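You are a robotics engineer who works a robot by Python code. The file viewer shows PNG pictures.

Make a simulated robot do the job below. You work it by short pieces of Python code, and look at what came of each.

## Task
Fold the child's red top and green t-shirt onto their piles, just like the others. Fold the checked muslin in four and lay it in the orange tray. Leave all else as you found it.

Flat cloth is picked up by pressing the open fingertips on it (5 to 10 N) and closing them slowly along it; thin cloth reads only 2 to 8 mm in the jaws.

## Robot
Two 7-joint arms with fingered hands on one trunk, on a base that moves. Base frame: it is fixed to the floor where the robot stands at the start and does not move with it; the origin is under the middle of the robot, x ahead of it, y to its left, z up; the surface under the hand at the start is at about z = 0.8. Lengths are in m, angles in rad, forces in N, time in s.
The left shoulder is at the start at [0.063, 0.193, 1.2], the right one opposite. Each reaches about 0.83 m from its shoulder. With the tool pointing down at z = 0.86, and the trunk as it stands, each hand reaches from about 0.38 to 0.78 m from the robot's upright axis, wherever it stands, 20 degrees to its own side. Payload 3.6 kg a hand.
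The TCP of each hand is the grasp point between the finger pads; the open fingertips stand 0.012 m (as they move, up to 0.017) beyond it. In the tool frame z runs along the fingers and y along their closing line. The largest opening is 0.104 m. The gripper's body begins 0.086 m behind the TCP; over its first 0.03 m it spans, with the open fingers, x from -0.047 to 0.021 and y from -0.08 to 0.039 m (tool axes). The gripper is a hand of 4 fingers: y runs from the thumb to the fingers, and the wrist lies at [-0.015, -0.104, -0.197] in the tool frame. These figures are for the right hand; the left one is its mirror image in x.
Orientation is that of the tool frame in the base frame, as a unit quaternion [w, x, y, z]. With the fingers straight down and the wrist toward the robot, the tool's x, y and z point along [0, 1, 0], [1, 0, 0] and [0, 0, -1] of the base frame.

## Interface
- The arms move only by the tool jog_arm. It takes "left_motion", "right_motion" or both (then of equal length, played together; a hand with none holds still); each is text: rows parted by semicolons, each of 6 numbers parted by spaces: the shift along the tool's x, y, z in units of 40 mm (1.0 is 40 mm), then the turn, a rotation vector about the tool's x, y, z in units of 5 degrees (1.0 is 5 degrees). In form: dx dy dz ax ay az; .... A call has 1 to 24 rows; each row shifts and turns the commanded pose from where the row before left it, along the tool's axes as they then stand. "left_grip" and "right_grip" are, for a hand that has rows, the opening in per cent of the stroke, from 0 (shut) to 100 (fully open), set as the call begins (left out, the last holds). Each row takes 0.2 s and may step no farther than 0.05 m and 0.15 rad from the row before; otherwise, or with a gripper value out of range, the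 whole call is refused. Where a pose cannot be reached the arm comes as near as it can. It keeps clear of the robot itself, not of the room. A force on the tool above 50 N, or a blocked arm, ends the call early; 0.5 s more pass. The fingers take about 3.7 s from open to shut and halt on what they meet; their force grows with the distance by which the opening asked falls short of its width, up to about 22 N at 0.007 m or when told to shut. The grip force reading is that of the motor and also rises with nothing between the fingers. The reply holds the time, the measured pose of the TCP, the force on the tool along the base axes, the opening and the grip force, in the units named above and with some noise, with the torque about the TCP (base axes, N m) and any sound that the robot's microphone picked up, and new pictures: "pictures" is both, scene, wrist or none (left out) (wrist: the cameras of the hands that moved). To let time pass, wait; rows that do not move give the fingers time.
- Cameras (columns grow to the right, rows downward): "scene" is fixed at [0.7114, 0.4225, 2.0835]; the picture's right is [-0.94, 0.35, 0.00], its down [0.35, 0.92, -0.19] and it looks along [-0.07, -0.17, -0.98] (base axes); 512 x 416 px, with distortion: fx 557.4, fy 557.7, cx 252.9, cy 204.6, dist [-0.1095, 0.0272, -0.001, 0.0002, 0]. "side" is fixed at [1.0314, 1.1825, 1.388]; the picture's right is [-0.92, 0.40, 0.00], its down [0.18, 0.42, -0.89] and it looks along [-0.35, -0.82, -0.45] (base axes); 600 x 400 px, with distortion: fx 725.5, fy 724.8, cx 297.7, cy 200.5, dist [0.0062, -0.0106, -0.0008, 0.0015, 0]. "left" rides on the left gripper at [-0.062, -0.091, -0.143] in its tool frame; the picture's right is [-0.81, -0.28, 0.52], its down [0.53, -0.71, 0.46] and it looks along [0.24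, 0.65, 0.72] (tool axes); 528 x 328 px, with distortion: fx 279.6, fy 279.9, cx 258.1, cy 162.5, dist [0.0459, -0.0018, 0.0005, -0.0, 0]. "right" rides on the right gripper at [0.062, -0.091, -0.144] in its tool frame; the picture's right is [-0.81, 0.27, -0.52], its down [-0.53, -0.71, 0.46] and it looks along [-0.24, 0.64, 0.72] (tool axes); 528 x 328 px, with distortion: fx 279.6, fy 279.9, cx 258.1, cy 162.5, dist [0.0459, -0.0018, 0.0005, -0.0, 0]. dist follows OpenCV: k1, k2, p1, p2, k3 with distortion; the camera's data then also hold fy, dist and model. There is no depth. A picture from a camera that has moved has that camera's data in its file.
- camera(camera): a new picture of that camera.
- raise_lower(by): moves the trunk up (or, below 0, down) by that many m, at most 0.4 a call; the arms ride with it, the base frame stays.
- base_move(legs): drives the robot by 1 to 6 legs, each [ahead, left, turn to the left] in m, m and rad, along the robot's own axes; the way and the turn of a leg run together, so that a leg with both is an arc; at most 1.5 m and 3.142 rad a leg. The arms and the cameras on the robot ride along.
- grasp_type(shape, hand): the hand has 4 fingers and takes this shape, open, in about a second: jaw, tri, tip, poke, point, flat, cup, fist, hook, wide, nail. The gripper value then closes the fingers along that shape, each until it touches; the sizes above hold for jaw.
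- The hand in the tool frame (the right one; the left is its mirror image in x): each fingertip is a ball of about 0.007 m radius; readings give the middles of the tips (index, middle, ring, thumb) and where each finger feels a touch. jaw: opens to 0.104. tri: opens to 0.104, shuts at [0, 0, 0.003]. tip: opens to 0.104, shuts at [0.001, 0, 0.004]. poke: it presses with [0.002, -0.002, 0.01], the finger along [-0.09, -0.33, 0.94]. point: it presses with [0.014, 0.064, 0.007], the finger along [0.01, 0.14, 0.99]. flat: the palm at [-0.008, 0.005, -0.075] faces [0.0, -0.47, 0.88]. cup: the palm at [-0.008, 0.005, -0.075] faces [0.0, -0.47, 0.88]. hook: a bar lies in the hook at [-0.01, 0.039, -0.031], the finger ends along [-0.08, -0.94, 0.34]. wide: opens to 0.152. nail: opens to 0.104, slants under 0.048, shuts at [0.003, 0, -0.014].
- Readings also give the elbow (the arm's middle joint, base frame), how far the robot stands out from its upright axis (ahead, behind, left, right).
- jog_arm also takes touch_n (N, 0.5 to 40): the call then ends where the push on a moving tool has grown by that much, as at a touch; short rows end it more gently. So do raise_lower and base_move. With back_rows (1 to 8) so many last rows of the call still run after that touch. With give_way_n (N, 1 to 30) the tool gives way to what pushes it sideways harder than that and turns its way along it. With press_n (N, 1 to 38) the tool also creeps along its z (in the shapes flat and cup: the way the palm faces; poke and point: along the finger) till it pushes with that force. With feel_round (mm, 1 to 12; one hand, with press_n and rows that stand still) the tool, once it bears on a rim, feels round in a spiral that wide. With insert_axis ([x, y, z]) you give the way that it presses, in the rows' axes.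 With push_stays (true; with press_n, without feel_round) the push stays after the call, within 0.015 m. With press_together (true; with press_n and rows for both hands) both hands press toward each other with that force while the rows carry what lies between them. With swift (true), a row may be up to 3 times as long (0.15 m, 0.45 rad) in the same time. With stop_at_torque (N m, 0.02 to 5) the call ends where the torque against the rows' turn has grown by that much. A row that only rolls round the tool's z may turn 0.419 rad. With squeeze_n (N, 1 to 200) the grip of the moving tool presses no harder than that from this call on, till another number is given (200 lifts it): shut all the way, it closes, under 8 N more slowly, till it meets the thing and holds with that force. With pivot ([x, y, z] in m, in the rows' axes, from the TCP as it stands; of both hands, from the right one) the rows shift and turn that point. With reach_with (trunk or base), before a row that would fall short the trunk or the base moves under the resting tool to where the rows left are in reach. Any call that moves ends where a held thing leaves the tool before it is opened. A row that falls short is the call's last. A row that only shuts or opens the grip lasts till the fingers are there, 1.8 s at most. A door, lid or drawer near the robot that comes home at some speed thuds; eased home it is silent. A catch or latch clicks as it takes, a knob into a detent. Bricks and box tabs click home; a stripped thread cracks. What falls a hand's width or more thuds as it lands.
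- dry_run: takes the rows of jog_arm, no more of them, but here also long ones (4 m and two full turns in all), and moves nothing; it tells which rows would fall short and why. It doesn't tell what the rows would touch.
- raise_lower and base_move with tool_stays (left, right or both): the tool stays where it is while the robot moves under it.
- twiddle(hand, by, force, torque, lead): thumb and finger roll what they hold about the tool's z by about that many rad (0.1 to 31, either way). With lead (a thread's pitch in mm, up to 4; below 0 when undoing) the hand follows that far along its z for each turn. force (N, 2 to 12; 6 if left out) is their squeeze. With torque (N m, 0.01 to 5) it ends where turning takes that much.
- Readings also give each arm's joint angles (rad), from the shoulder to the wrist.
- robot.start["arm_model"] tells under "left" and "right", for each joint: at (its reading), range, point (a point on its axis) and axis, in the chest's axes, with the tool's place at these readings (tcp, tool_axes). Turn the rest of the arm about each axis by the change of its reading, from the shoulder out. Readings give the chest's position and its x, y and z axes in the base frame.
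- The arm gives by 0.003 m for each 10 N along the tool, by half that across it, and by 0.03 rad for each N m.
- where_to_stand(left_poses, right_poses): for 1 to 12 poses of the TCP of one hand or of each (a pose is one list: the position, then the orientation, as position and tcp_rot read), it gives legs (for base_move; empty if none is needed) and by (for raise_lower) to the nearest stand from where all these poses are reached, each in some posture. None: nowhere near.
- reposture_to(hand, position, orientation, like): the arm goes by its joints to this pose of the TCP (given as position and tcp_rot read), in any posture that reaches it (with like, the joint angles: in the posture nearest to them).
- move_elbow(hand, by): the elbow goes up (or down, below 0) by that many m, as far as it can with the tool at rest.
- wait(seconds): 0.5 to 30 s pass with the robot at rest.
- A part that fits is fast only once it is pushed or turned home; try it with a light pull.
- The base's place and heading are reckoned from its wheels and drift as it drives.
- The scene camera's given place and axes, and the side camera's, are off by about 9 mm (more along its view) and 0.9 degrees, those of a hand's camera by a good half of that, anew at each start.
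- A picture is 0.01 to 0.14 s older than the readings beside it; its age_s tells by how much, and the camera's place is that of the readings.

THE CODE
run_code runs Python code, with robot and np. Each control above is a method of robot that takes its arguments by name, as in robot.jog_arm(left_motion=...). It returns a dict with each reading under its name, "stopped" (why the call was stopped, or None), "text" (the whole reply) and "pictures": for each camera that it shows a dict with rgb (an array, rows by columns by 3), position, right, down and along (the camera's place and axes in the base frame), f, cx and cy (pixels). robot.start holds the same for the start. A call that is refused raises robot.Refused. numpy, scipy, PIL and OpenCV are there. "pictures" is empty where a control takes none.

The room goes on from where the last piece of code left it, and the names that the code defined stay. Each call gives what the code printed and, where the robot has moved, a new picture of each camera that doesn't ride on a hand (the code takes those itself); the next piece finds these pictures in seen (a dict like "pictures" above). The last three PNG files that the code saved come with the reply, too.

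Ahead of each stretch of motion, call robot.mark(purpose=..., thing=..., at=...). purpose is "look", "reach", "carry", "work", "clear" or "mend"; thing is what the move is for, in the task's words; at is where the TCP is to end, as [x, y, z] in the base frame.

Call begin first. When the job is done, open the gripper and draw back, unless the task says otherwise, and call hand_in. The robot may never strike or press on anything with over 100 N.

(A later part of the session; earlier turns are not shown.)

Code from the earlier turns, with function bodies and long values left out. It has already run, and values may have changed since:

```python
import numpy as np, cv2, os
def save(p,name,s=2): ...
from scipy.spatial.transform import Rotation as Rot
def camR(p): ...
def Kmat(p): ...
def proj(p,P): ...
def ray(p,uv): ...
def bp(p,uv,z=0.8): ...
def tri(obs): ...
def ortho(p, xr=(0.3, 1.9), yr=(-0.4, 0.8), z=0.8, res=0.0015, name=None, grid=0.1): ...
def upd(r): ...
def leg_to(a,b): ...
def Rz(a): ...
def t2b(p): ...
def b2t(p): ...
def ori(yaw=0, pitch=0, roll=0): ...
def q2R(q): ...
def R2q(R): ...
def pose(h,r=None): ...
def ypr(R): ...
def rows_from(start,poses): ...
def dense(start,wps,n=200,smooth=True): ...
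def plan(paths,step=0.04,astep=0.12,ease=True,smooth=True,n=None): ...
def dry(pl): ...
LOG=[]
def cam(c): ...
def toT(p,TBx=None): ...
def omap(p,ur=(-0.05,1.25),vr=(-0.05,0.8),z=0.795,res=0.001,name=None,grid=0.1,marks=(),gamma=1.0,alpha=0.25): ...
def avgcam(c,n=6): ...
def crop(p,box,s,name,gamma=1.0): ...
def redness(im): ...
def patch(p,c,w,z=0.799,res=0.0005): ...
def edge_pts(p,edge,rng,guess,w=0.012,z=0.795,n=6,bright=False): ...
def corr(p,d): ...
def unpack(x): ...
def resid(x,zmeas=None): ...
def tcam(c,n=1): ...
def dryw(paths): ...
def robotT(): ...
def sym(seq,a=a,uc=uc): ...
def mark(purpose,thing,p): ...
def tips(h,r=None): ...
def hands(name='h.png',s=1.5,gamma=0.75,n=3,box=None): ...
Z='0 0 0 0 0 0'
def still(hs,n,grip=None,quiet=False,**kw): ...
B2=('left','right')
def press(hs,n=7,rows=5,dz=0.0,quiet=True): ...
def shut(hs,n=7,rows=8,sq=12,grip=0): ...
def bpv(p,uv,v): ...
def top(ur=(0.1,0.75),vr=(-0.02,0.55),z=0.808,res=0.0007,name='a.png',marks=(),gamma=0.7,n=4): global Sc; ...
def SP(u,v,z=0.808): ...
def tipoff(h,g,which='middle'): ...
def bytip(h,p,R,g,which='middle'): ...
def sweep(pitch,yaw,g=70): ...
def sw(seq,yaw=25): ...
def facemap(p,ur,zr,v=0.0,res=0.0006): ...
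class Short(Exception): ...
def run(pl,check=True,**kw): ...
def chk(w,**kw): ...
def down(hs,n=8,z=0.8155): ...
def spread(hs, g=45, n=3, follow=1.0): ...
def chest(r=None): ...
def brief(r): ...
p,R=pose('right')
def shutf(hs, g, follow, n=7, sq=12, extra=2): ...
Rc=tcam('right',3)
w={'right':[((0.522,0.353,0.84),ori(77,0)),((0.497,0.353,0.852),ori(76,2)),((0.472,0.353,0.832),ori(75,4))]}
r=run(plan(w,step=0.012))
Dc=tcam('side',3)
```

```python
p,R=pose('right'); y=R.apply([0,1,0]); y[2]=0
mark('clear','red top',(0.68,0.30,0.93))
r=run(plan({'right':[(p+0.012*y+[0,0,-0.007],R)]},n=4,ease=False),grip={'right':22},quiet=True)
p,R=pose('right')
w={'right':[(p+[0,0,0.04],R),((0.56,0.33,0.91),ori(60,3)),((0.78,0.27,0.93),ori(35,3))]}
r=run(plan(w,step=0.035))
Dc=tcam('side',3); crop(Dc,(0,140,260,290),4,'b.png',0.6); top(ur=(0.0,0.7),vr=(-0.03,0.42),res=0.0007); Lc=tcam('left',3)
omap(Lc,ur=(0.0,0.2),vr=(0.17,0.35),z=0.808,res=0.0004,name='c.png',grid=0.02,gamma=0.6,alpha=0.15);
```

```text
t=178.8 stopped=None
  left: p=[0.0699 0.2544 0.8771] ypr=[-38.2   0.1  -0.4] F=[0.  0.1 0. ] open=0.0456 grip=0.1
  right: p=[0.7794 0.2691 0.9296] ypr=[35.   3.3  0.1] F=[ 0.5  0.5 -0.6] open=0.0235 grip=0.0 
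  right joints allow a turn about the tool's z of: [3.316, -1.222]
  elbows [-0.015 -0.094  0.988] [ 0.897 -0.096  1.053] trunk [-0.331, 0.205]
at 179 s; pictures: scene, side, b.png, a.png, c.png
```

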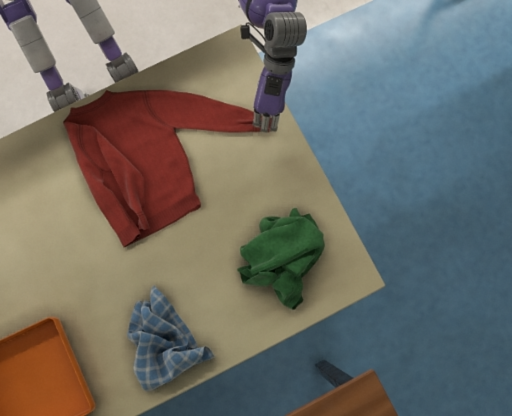

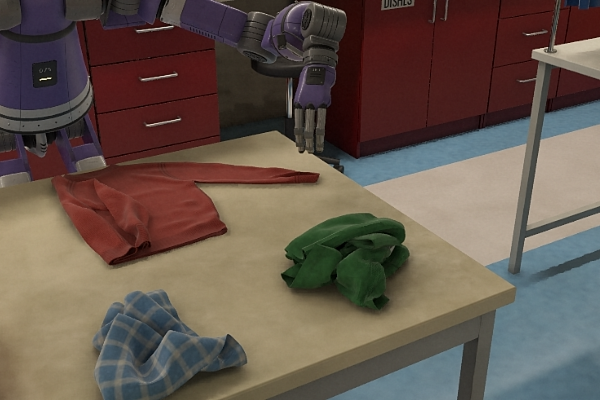

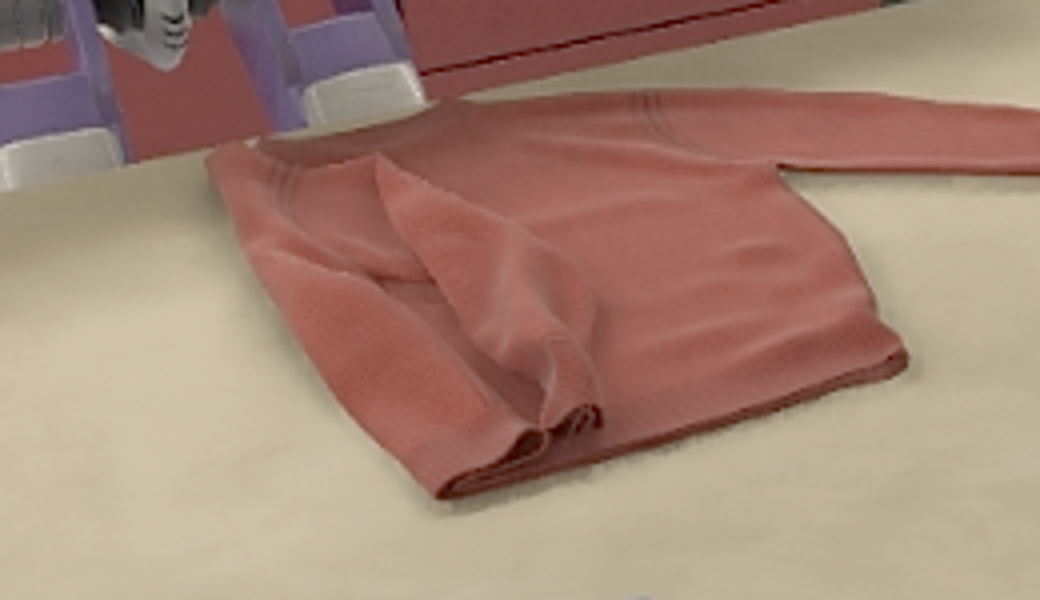

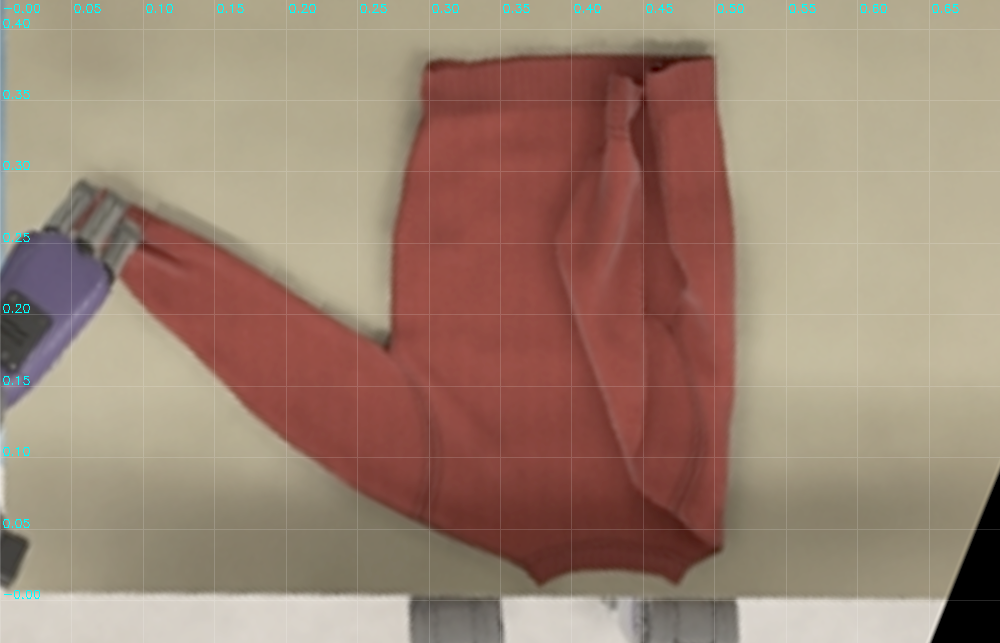

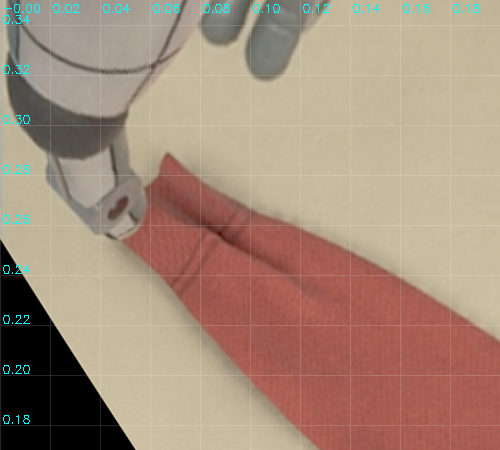

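```python
mark('reach','red top',(0.077,0.258,0.813))
r=run(plan({'left':[((0.077,0.258,0.85),ori(-38,0)),((0.077,0.258,0.82),ori(-38,0))]},step=0.022),quiet=True)
r=down(['left'],n=7); r=shut(['left'],7,rows=7,sq=12)
assert r['left_grip_force']>8
w={'left':[((0.10,0.258,0.875),ori(-38,0)),((0.185,0.254,0.95),ori(-39,0)),((0.325,0.25,0.985),ori(-42,0)),((0.47,0.248,0.95),ori(-46,0)),((0.55,0.246,0.875),ori(-48,0))]}
mark('work','red top',w['left'][-1][0])
r=run(plan(w,step=0.028))
Dc=tcam('side',3); top(ur=(0.2,0.7),vr=(-0.03,0.42),res=0.0007)
omap(Dc,ur=(0.2,0.65),vr=(-0.03,0.42),z=0.815,res=0.0007,name='c.png',grid=0.05,gamma=0.6,alpha=0.15); Rc=tcam('right',3)
omap(Rc,ur=(0.2,0.65),vr=(-0.03,0.42),z=0.815,res=0.0007,name='b.png',grid=0.05,gamma=0.6,alpha=0.15);
```

```text
press left p [0.077  0.2579 0.8118] F [ 0.  -0.3  7.2] centre of load (tool) [-0.005 -0.016  0.001] None
shut left p [0.0763 0.2571 0.8131] open 0.0 grip 12.0 F [-0.5, -1.6, 6.9] tips [[-0.0071, 0.0039, 0.0036], [0.0111, 0.0007, 0.0049], [0.0288, 0.0004, 0.0003], [-0.0005, -0.0128, 0.0041]] None
t=189.8 stopped=None
  left: p=[0.5503 0.2452 0.8715] ypr=[-48.1  -0.1  -0. ] F=[-0.2 -0.1  0.1] open=0.0 grip=11.5
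  right: p=[0.7794 0.2695 0.9296] ypr=[35.   3.2  0.1] F=[ 0.5  0.5 -0.4] open=0.0235 grip=0.0 
  left joints allow a turn about the tool's z of: [1.222, -1.745]
  elbows [0.235 0.039 0.969] [ 0.896 -0.095  1.054] trunk [-0.331, 0.205]
at 190 s; pictures: scene, side, a.png, c.png, b.png
```

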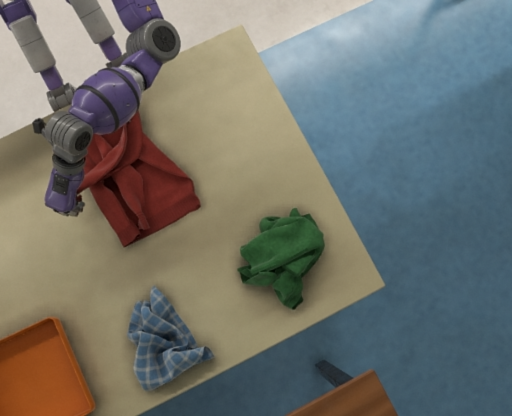

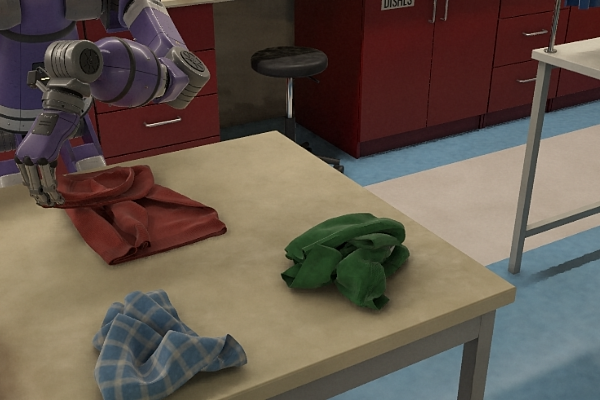

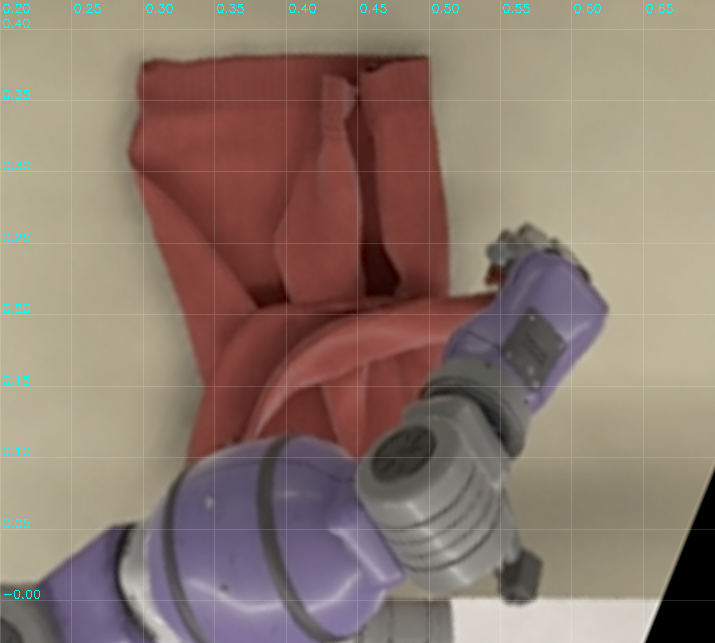

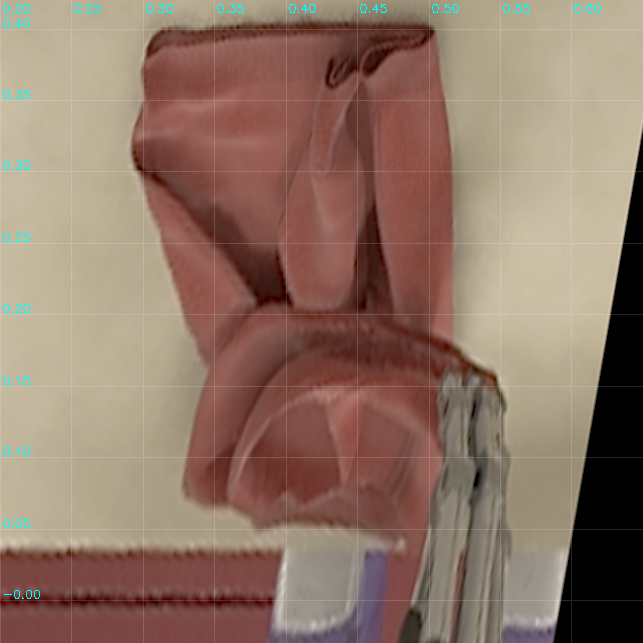

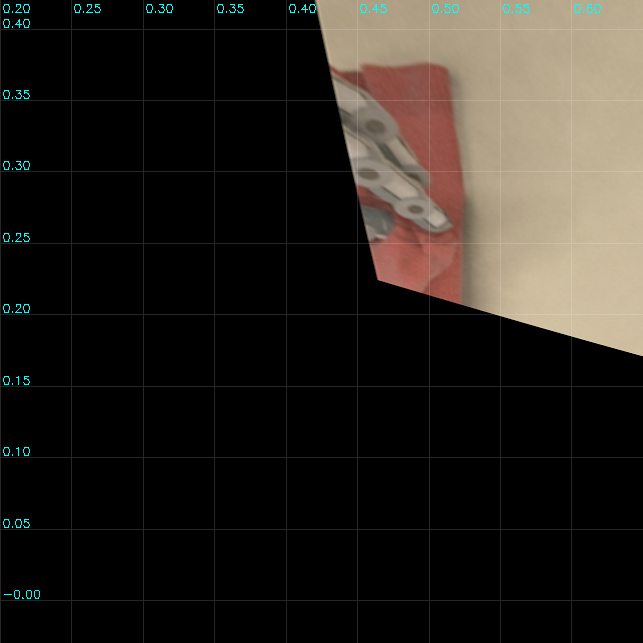

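```python
r=run(plan({'left':[((0.573,0.28,0.85),ori(-40,0))]},step=0.012),quiet=True)
Dc=tcam('side',3); top(ur=(0.2,0.7),vr=(-0.03,0.42),res=0.0007)
omap(Dc,ur=(0.2,0.65),vr=(-0.03,0.42),z=0.815,res=0.0007,name='c.png',grid=0.05,gamma=0.6,alpha=0.15)
crop(Dc,(30,140,250,290),4.5,'b.png',0.6)
```

```text
at 192 s; pictures: scene, side, a.png, c.png, b.png
```

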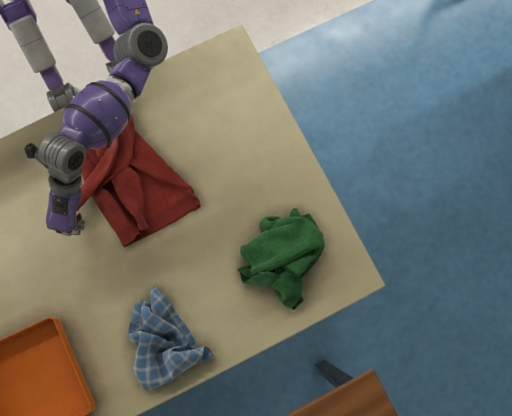

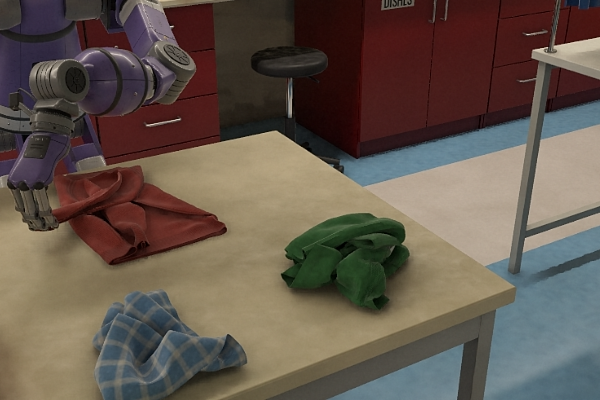

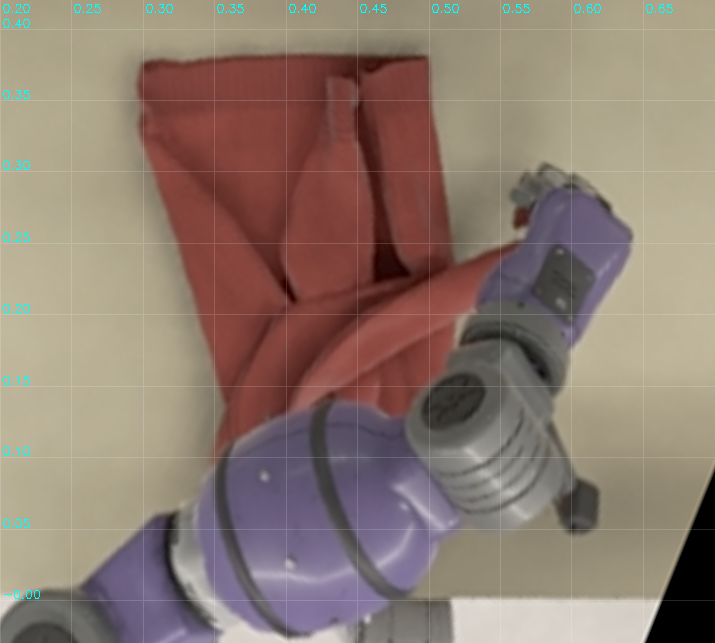

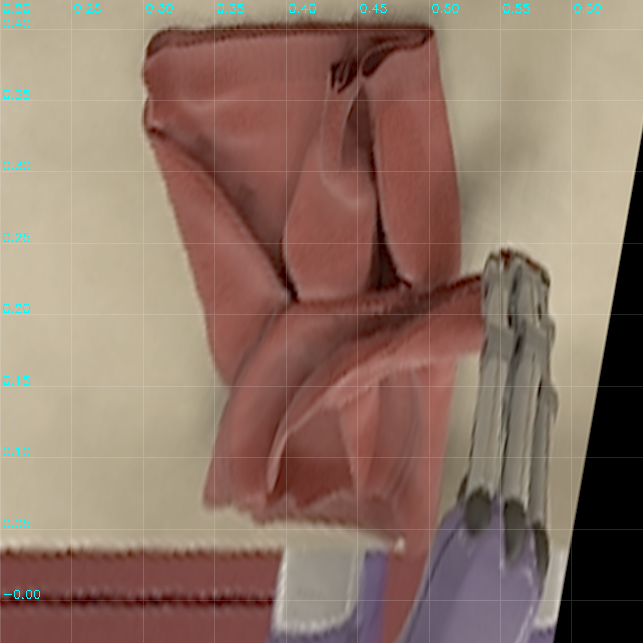

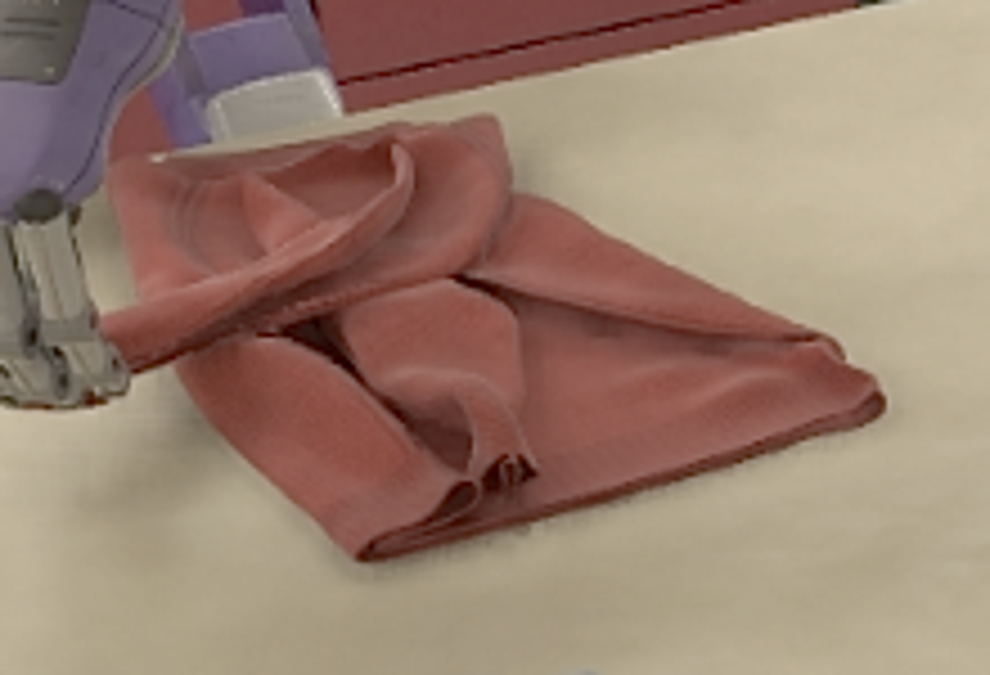

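```python
w={'left':[((0.545,0.288,0.885),ori(-44,0)),((0.485,0.31,0.905),ori(-52,2)),((0.425,0.332,0.88),ori(-58,4)),((0.408,0.338,0.828),ori(-60,5))]}
mark('work','red top',w['left'][-1][0])
r=run(plan(w,step=0.02))
Dc=tcam('side',3); top(ur=(0.2,0.7),vr=(-0.03,0.42),res=0.0007)
crop(Dc,(30,140,250,290),4.5,'b.png',0.6)
```

```text
t=194.8 stopped=None
  left: p=[0.4085 0.3386 0.8278] ypr=[-59.9   5.    0.1] F=[-0.4 -0.   0.1] open=0.0 grip=12.2
  right: p=[0.7794 0.2694 0.9296] ypr=[35.   3.2  0.1] F=[ 0.1  0.7 -0.4] open=0.0235 grip=0.1 
  left joints allow a turn about the tool's z of: [0.524, -2.269]
  elbows [0.169 0.033 0.975] [ 0.896 -0.095  1.054] trunk [-0.331, 0.205]
at 195 s; pictures: scene, side, a.png, b.png
```

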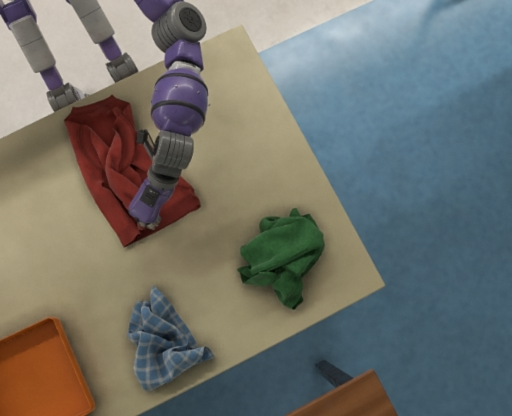

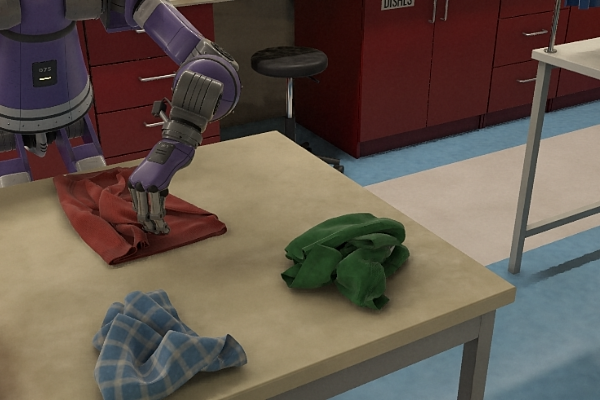

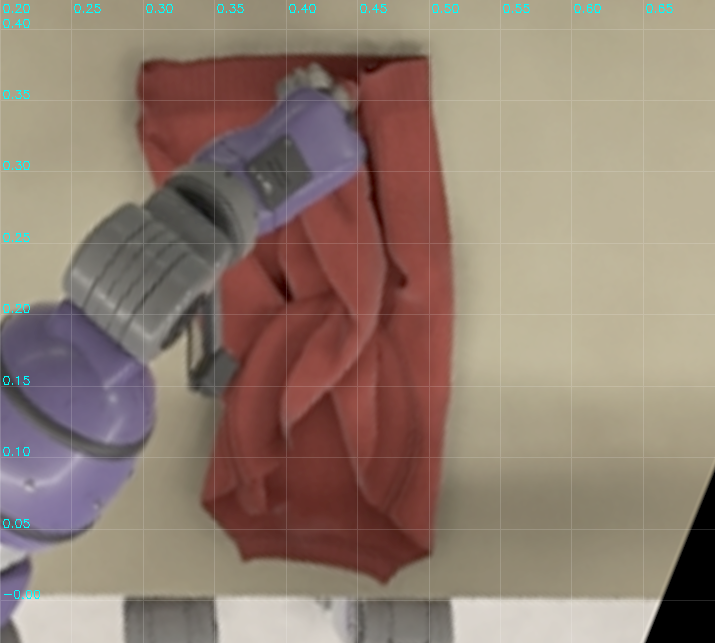

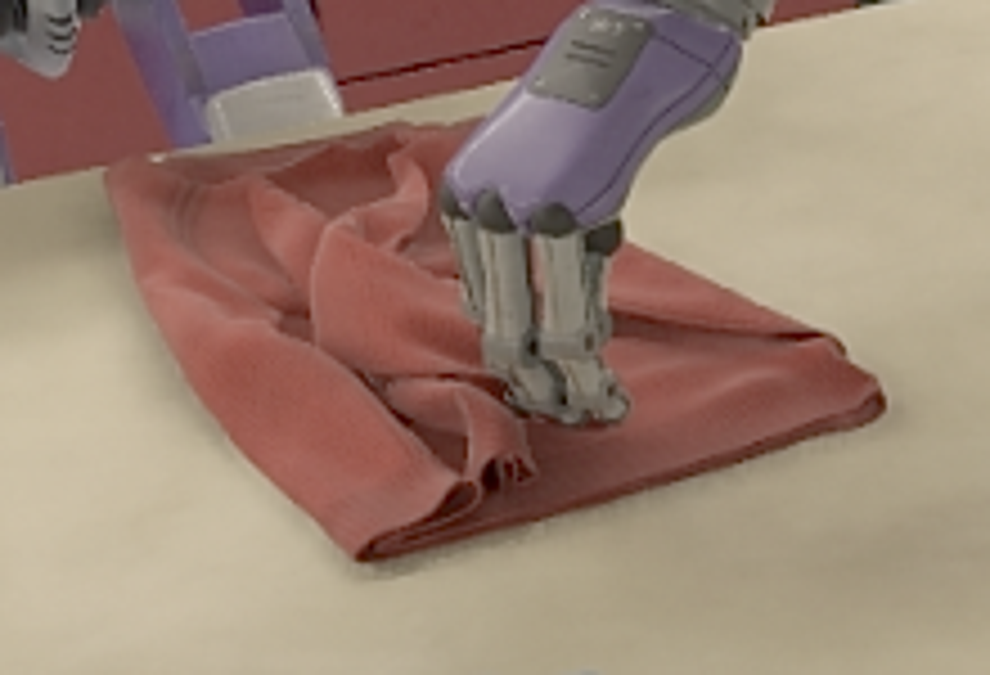

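```python
w={'left':[((0.385,0.338,0.86),ori(-62,5)),((0.345,0.337,0.865),ori(-66,5)),((0.375,0.34,0.848),ori(-68,5)),((0.403,0.34,0.823),ori(-68,5))]}
r=run(plan(w,step=0.018),quiet=True)
top(ur=(0.2,0.7),vr=(-0.03,0.42),res=0.0008,name='c.png')
r=still(['left'],4,grip=26,quiet=True)
w={'left':[((0.40,0.342,0.862),ori(-70,3)),((0.335,0.35,0.872),ori(-75,0)),((0.30,0.352,0.848),ori(-78,0)),((0.30,0.352,0.821),ori(-78,0))]}
mark('reach','red top',(0.30,0.352,0.813))
r=run(plan(w,step=0.025)); print(tips('left'))
Dc=tcam('side',3); crop(Dc,(30,140,250,290),4.5,'b.png',0.6); Lc=tcam('left',3); crop(Lc,(0,0,528,328),2,'a.png',0.7)
```

```text
t=201.0 stopped=None
  left: p=[0.3    0.3518 0.8214] ypr=[-78.1   0.2   0.4] F=[-0.3  0.1  0.2] open=0.0289 grip=0.0
  right: p=[0.7793 0.2695 0.9297] ypr=[35.   3.2  0.1] F=[-0.   0.8 -0.3] open=0.0235 grip=0.1 
  left joints allow a turn about the tool's z of: [0.0, -2.793]
  elbows [0.184 0.054 1.029] [ 0.896 -0.095  1.054] trunk [-0.331, 0.205]
[[0.3206 0.3499 0.8175]
 [0.3188 0.3673 0.8185]
 [0.3152 0.3827 0.8208]
 [0.2786 0.3475 0.8183]]
at 201 s; pictures: scene, side, c.png, b.png, a.png
```

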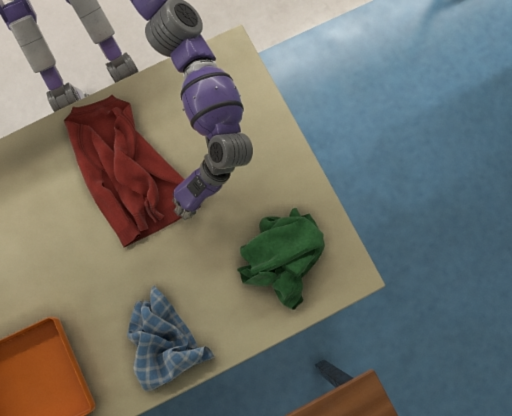

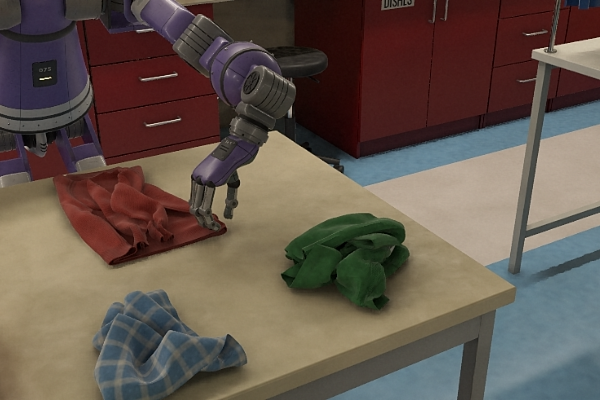

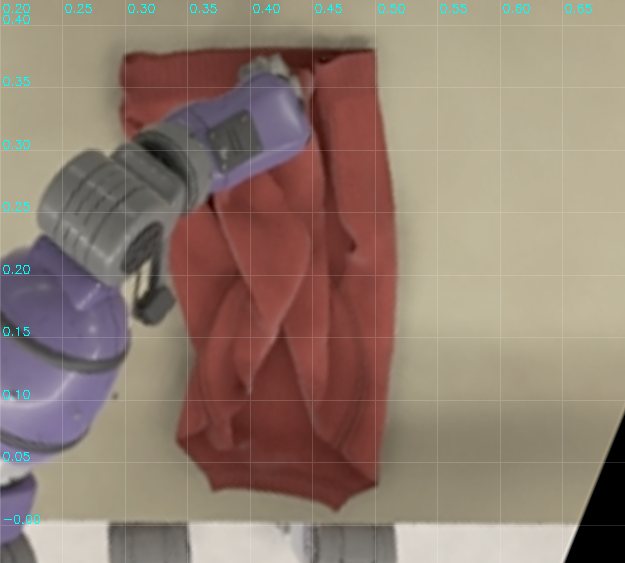

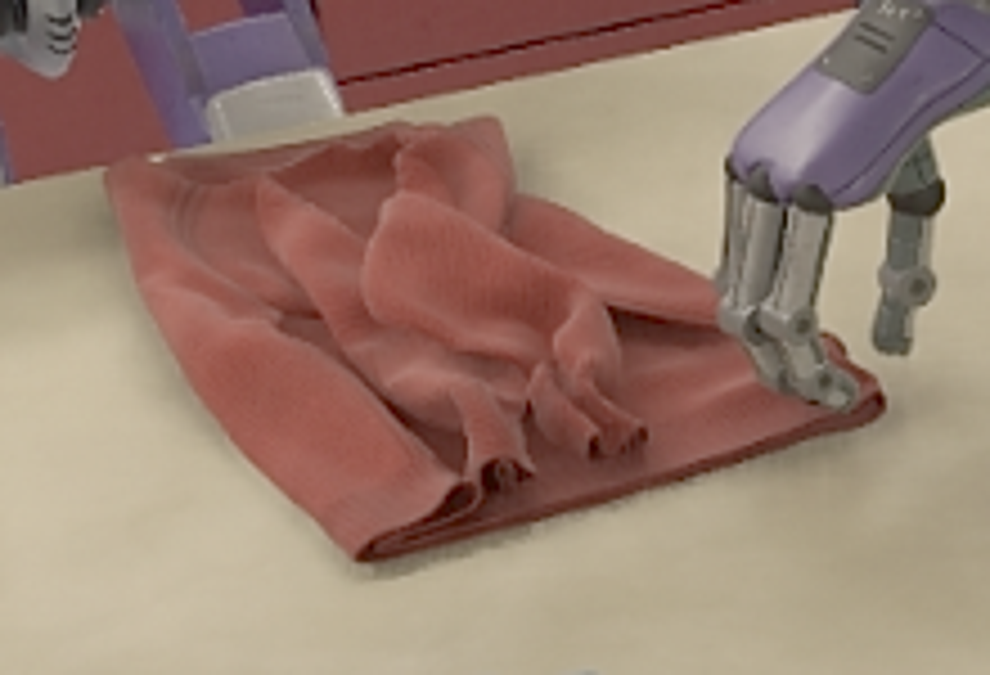

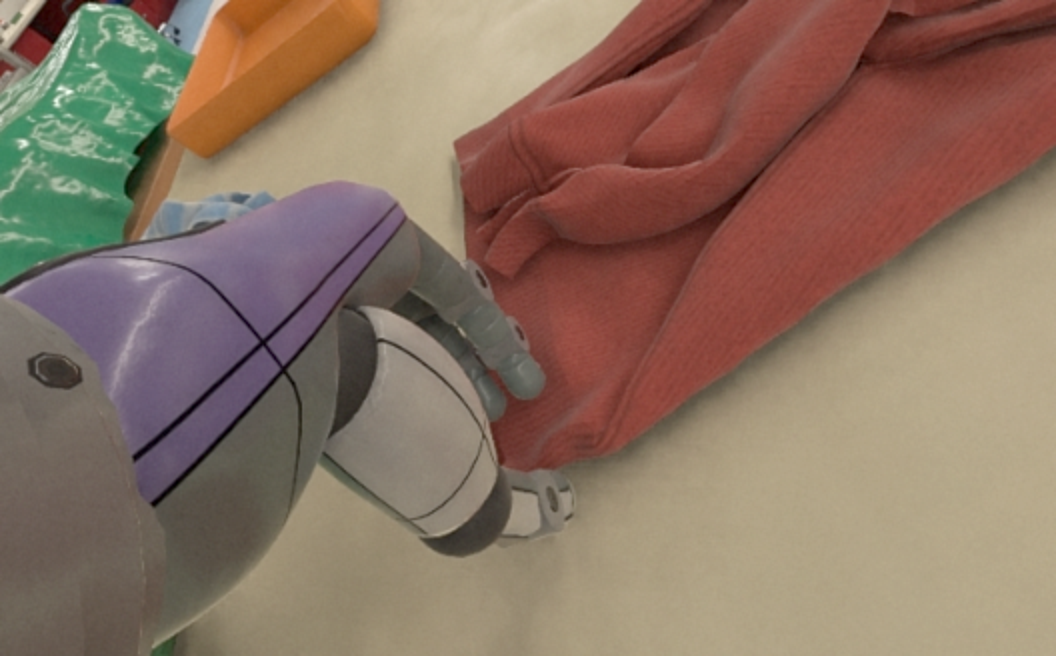

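```python
r=down(['left'],n=6); r=shutf(['left'],27,1,n=6)
assert r['left_grip_force']>8
w={'left':[((0.318,0.355,0.842),ori(-77,0)),((0.342,0.356,0.855),ori(-76,2)),((0.367,0.357,0.834),ori(-75,4))]}
mark('work','red top',w['left'][-1][0])
r=run(plan(w,step=0.012))
Dc=tcam('side',3); crop(Dc,(30,140,250,290),4.5,'b.png',0.6); top(ur=(0.2,0.7),vr=(-0.03,0.42),res=0.0007);
```

```text
press left p [0.3012 0.3523 0.8129] F [-1.2 -0.7  7.6] centre of load (tool) [-0.008  0.017 -0.003] None
shut left p [0.3148 0.3556 0.8132] open 0.0 grip 12.7 F [-0.7, 0.7, 5.2] tips [[-0.0071, 0.0033, 0.0041], [0.0116, 0.0027, 0.004], [0.0277, 0.001, 0.0017], [0.0, -0.0107, 0.0035]] None 
t=206.7 stopped=None
  left: p=[0.367  0.357  0.8302] ypr=[-75.1   4.   -0.4] F=[-0.1  0.2  0.1] open=0.0 grip=12.4
  right: p=[0.7794 0.2694 0.9297] ypr=[35.   3.2  0.1] F=[0.2 0.7 0. ] open=0.0235 grip=0.1 
  left joints allow a turn about the tool's z of: [0.0, -2.443]
  elbows [0.209 0.056 1.022] [ 0.896 -0.095  1.054] trunk [-0.332, 0.204]
at 207 s; pictures: scene, side, b.png, a.png
```

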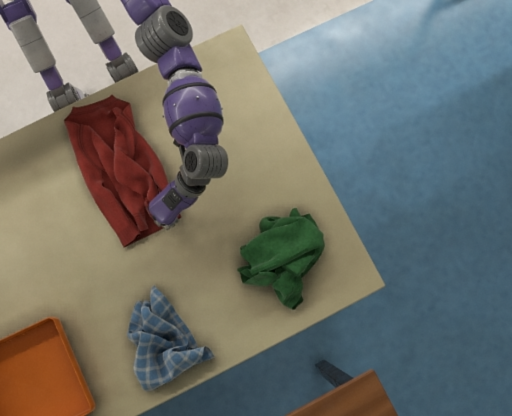

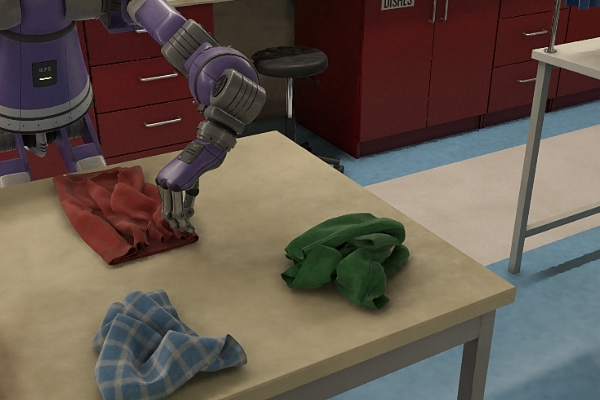

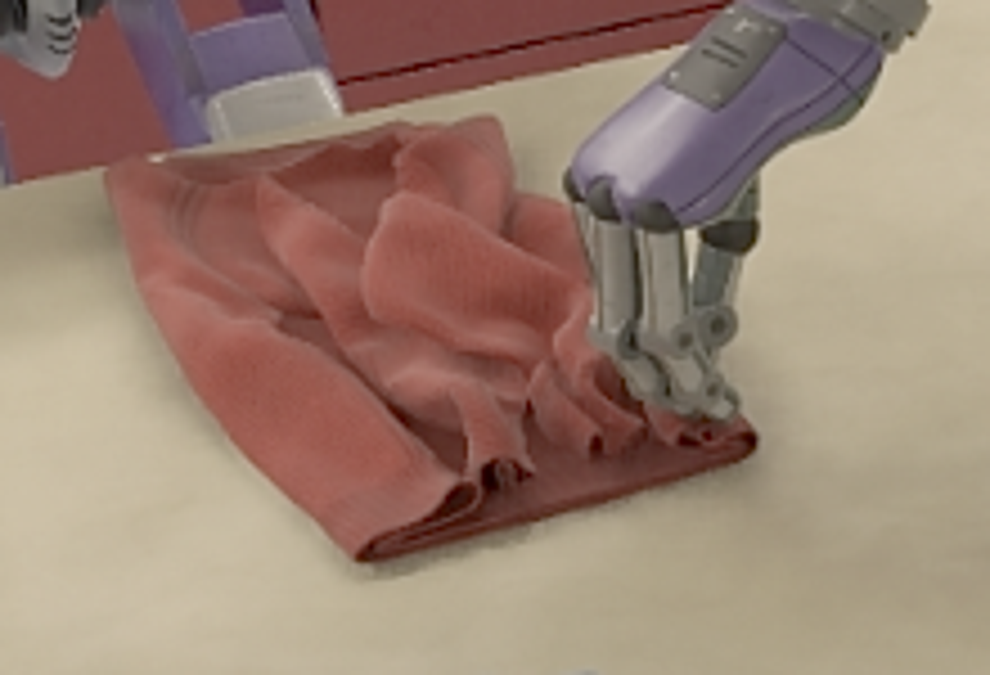

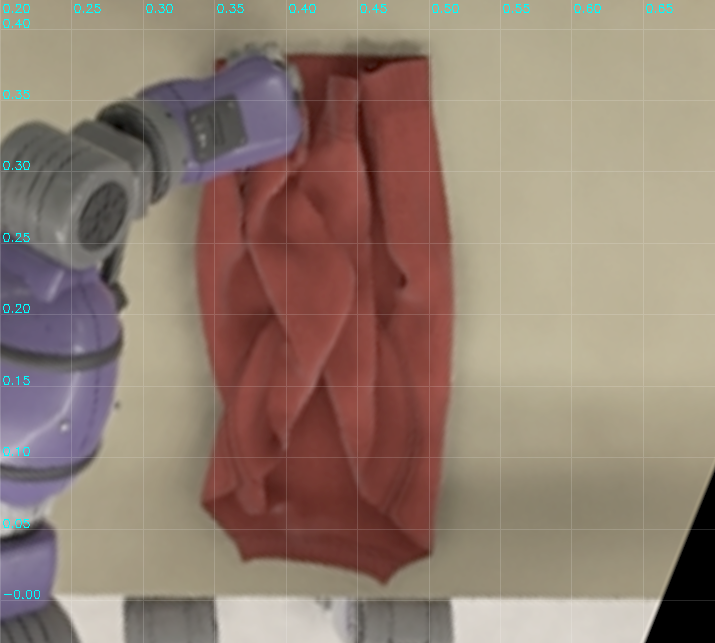

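```python
p,R=pose('left'); y=R.apply([0,1,0]); y[2]=0
mark('clear','red top',(0.22,0.25,0.92))
r=run(plan({'left':[(p+0.010*y+[0,0,-0.008],R)]},n=4,ease=False),grip={'left':22},quiet=True)
p,R=pose('left')
w={'left':[(p+[0,0,0.04],R),((0.30,0.30,0.90),ori(-62,3)),((0.22,0.16,0.90),ori(-45,0))],
   'right':[((0.765,0.26,0.925),ori(35,3)),((0.70,0.21,0.91),ori(35,2)),((0.64,0.15,0.90),ori(35,0))]}
r=run(plan(w,step=0.035),grip={'left':30,'right':30},quiet=True)
mark('reach','red top',(0.49,0.04,0.813))
r=upd(robot.raise_lower(by=0.1,tool_stays='both')); brief(r)
Dc=tcam('side',3); crop(Dc,(30,140,250,290),4.5,'b.png',0.6); top(ur=(0.25,0.6),vr=(-0.03,0.42),res=0.0005); Lc,Rc=hands()
```

```text
t=212.7 stopped=None
  left: p=[0.2207 0.1593 0.8993] ypr=[-44.6  -0.3   0.2] F=[-0.1  0.5  0. ] open=0.0308 grip=0.0
  right: p=[0.6397 0.1503 0.8987] ypr=[34.6 -0.4  0. ] F=[ 0.4  0.5 -0.3] open=0.0316 grip=0.1
  elbows [-0.015 -0.147  1.054] [ 0.903 -0.14   1.127] trunk [-0.432, 0.104]
at 213 s; pictures: scene, side, b.png, a.png, h.png
```

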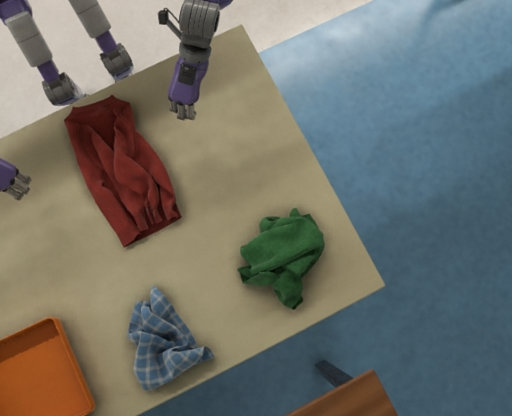

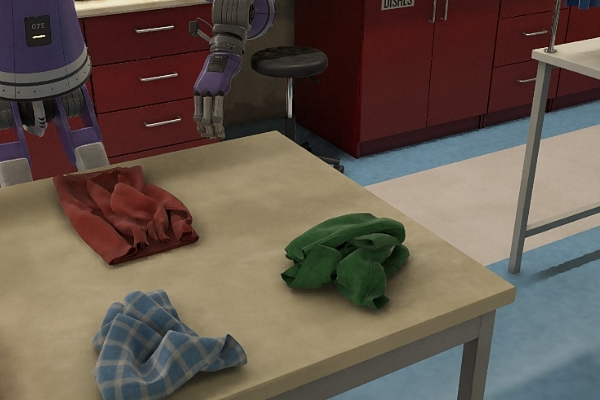

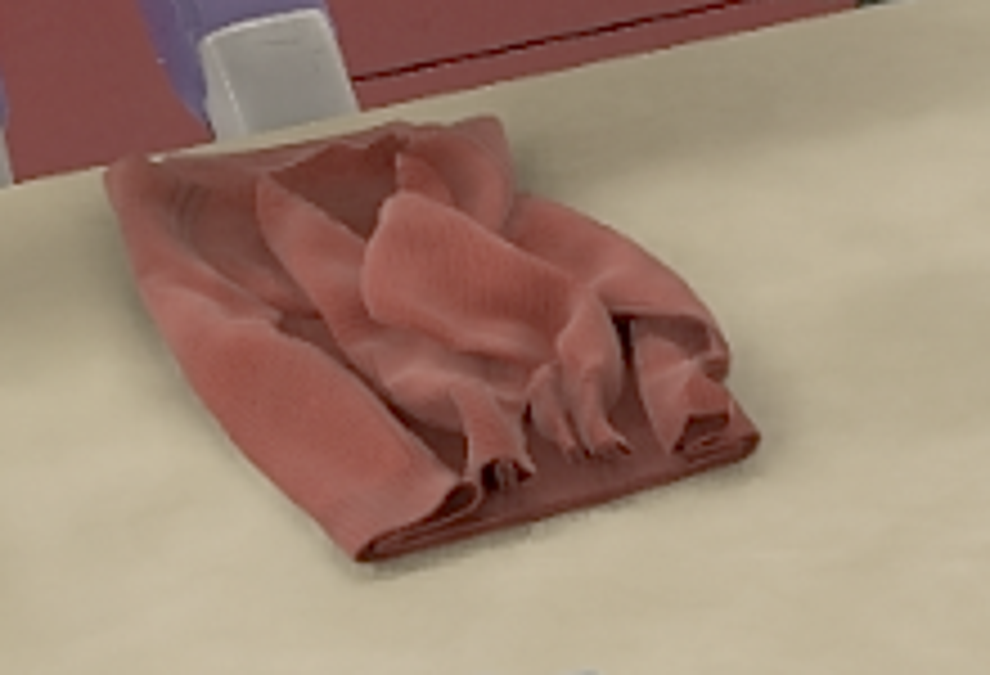

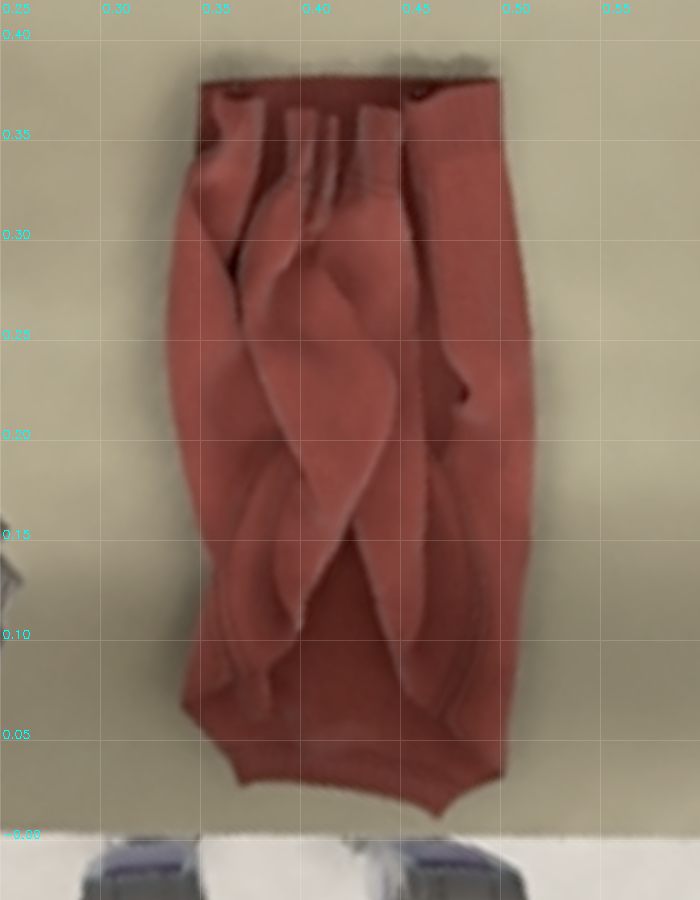

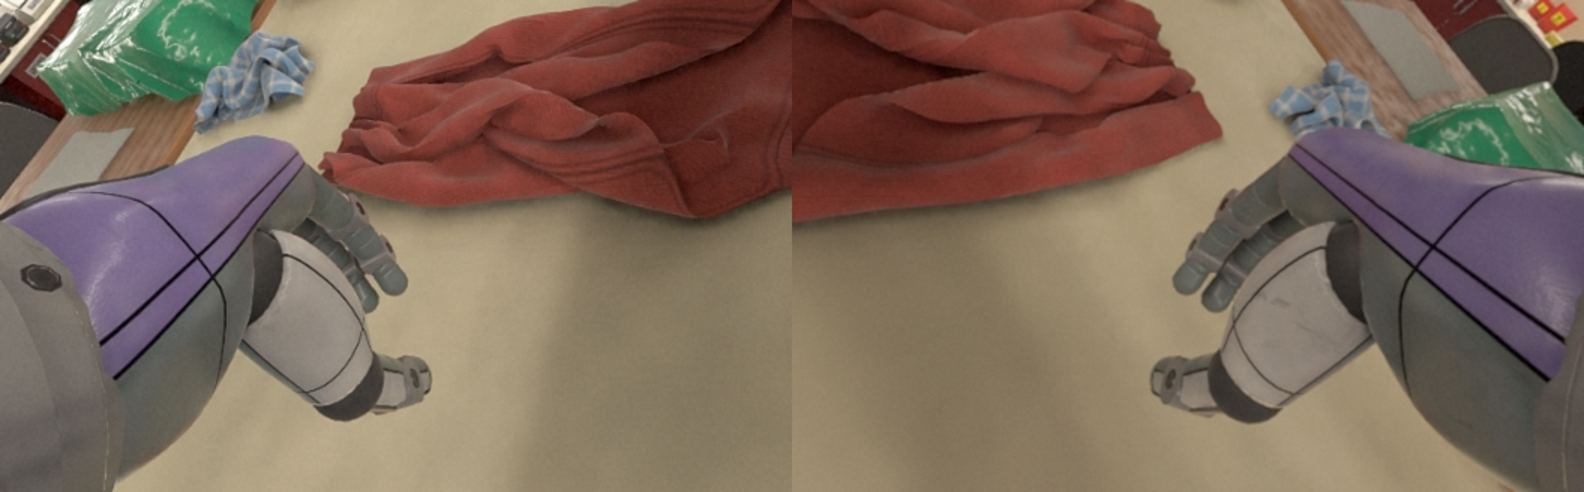

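```python
w={'left':[((0.315,0.09,0.875),ori(-52,0)),((0.346,0.069,0.848),ori(-54,0)),((0.346,0.069,0.821),ori(-54,0))],
   'right':[((0.53,0.065,0.87),ori(43,0)),((0.497,0.037,0.846),ori(45,0)),((0.497,0.037,0.821),ori(45,0))]}
mark('reach','red top',(0.497,0.037,0.813))
r=run(plan(w,step=0.03))
r=down(B2,n=7,z=0.817); r=shutf(B2,30,1,n=7)
Lc,Rc=hands()
```

```text
t=214.8 stopped=None
  left: p=[0.3458 0.0692 0.8224] ypr=[-54.4   0.1   0.1] F=[0.1 0.1 0.1] open=0.0308 grip=0.1
  right: p=[0.497  0.0361 0.8218] ypr=[45.  -0.1 -0.1] F=[ 0.4  0.3 -0.2] open=0.0316 grip=0.1 
  left joints allow a turn about the tool's z of: [3.491, -2.094] | right joints allow a turn about the tool's z of: [1.222, -4.014]
  elbows [ 0.026 -0.159  0.993] [ 0.854 -0.12   1.04 ] trunk [-0.432, 0.104]
press left p [0.3464 0.0695 0.8123] F [-1.   0.8  6.2] centre of load (tool) [ 0.     0.021 -0.   ] None
press right p [0.4964 0.0373 0.8138] F [1.4 0.3 7.7] centre of load (tool) [ 0.     0.019 -0.002] None
shut left p [0.3593 0.0776 0.8126] open 0.0 grip 11.5 F [0.5, 0.0, 6.0] tips [[-0.0073, -0.0013, 0.0034], [0.0116, 0.0018, 0.0035], [0.027, -0.0011, -0.0002], [0.0003, -0.0085, 0.004]] None 
shut right p [0.4851 0.0478 0.8136] open 0.0 grip 12.1 F [0.3, 0.2, 6.0] tips [[0.0075, 0.0, 0.0029], [-0.0113, 0.0031, 0.0039], [-0.0274, 0.0002, 0.0009], [0.0005, -0.0073, 0.004]] None
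at 219 s; pictures: scene, side, h.png
```

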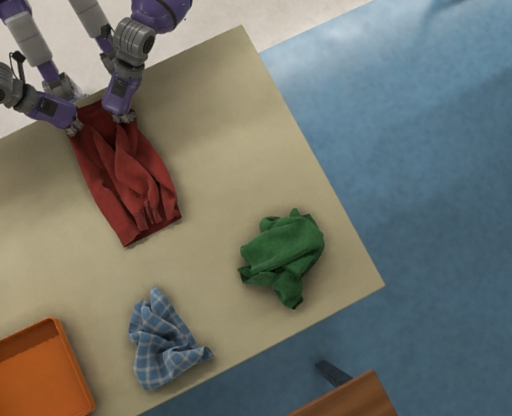

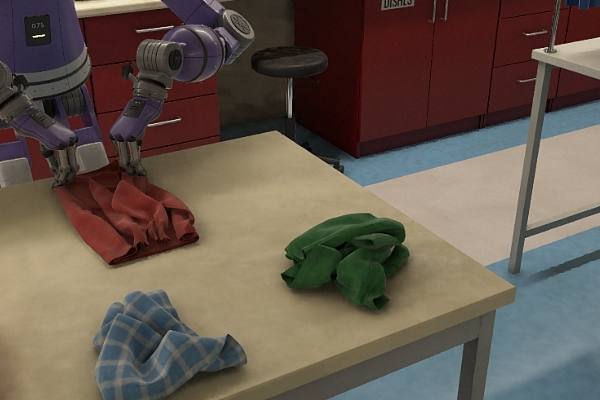

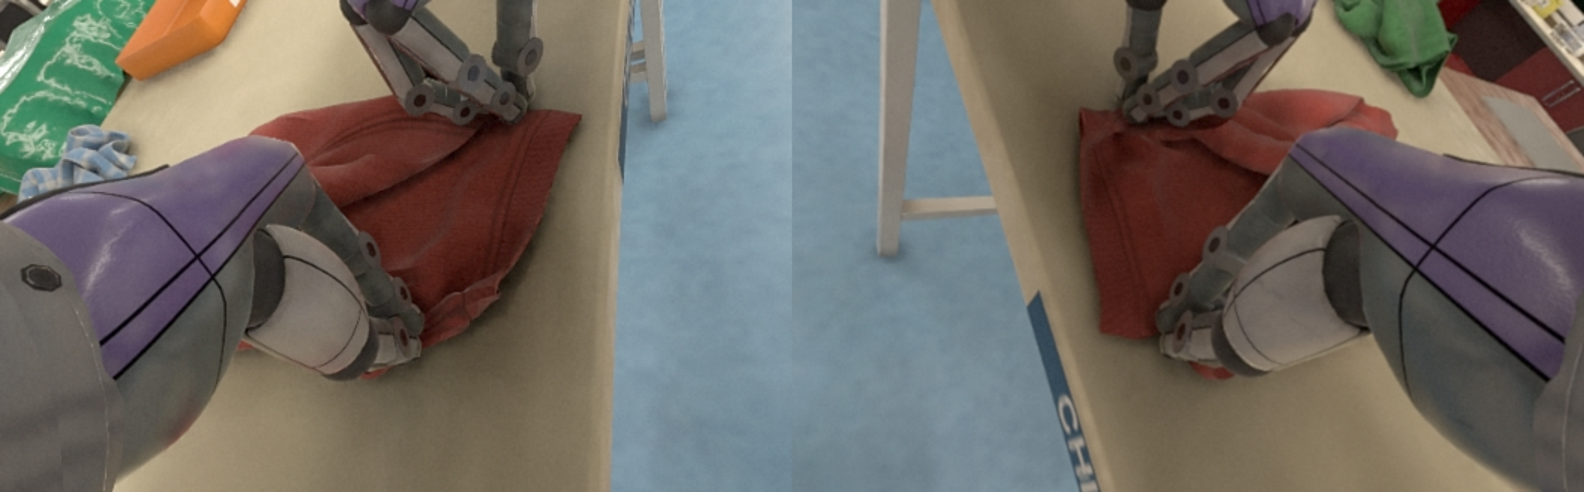

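```python
def rx(d): return Rot.from_euler('x',np.radians(d))
w={'left':[((0.358,0.072,0.86),rx(-5)*ori(-54)),((0.358,0.115,0.925),rx(-15)*ori(-52)),((0.359,0.205,0.958),rx(-22)*ori(-50))],
   'right':[((0.487,0.052,0.86),rx(-5)*ori(45)),((0.489,0.108,0.928),rx(-15)*ori(47)),((0.490,0.205,0.962),rx(-22)*ori(50))]}
mark('work','red top',(0.49,0.345,0.845))
r=run(plan(w,step=0.02))
Dc=tcam('side',3); crop(Dc,(0,90,260,290),4,'b.png',0.6); Lc,Rc=hands()
```

```text
t=221.8 stopped=None
  left: p=[0.3575 0.2064 0.9538] ypr=[-52.  -14.1 -17.5] F=[-0.1  0.4  0. ] open=0.0 grip=11.6
  right: p=[0.4902 0.2054 0.9586] ypr=[ 52.2 -14.1  17.1] F=[ 0.4  0.4 -0.1] open=0.0 grip=11.9 
  left joints allow a turn about the tool's z of: [1.047, -2.443] | right joints allow a turn about the tool's z of: [2.618, -1.047]
  elbows [ 0.123 -0.005  1.068] [0.762 0.01  1.109] trunk [-0.432, 0.104]
at 222 s; pictures: scene, side, b.png, h.png
```

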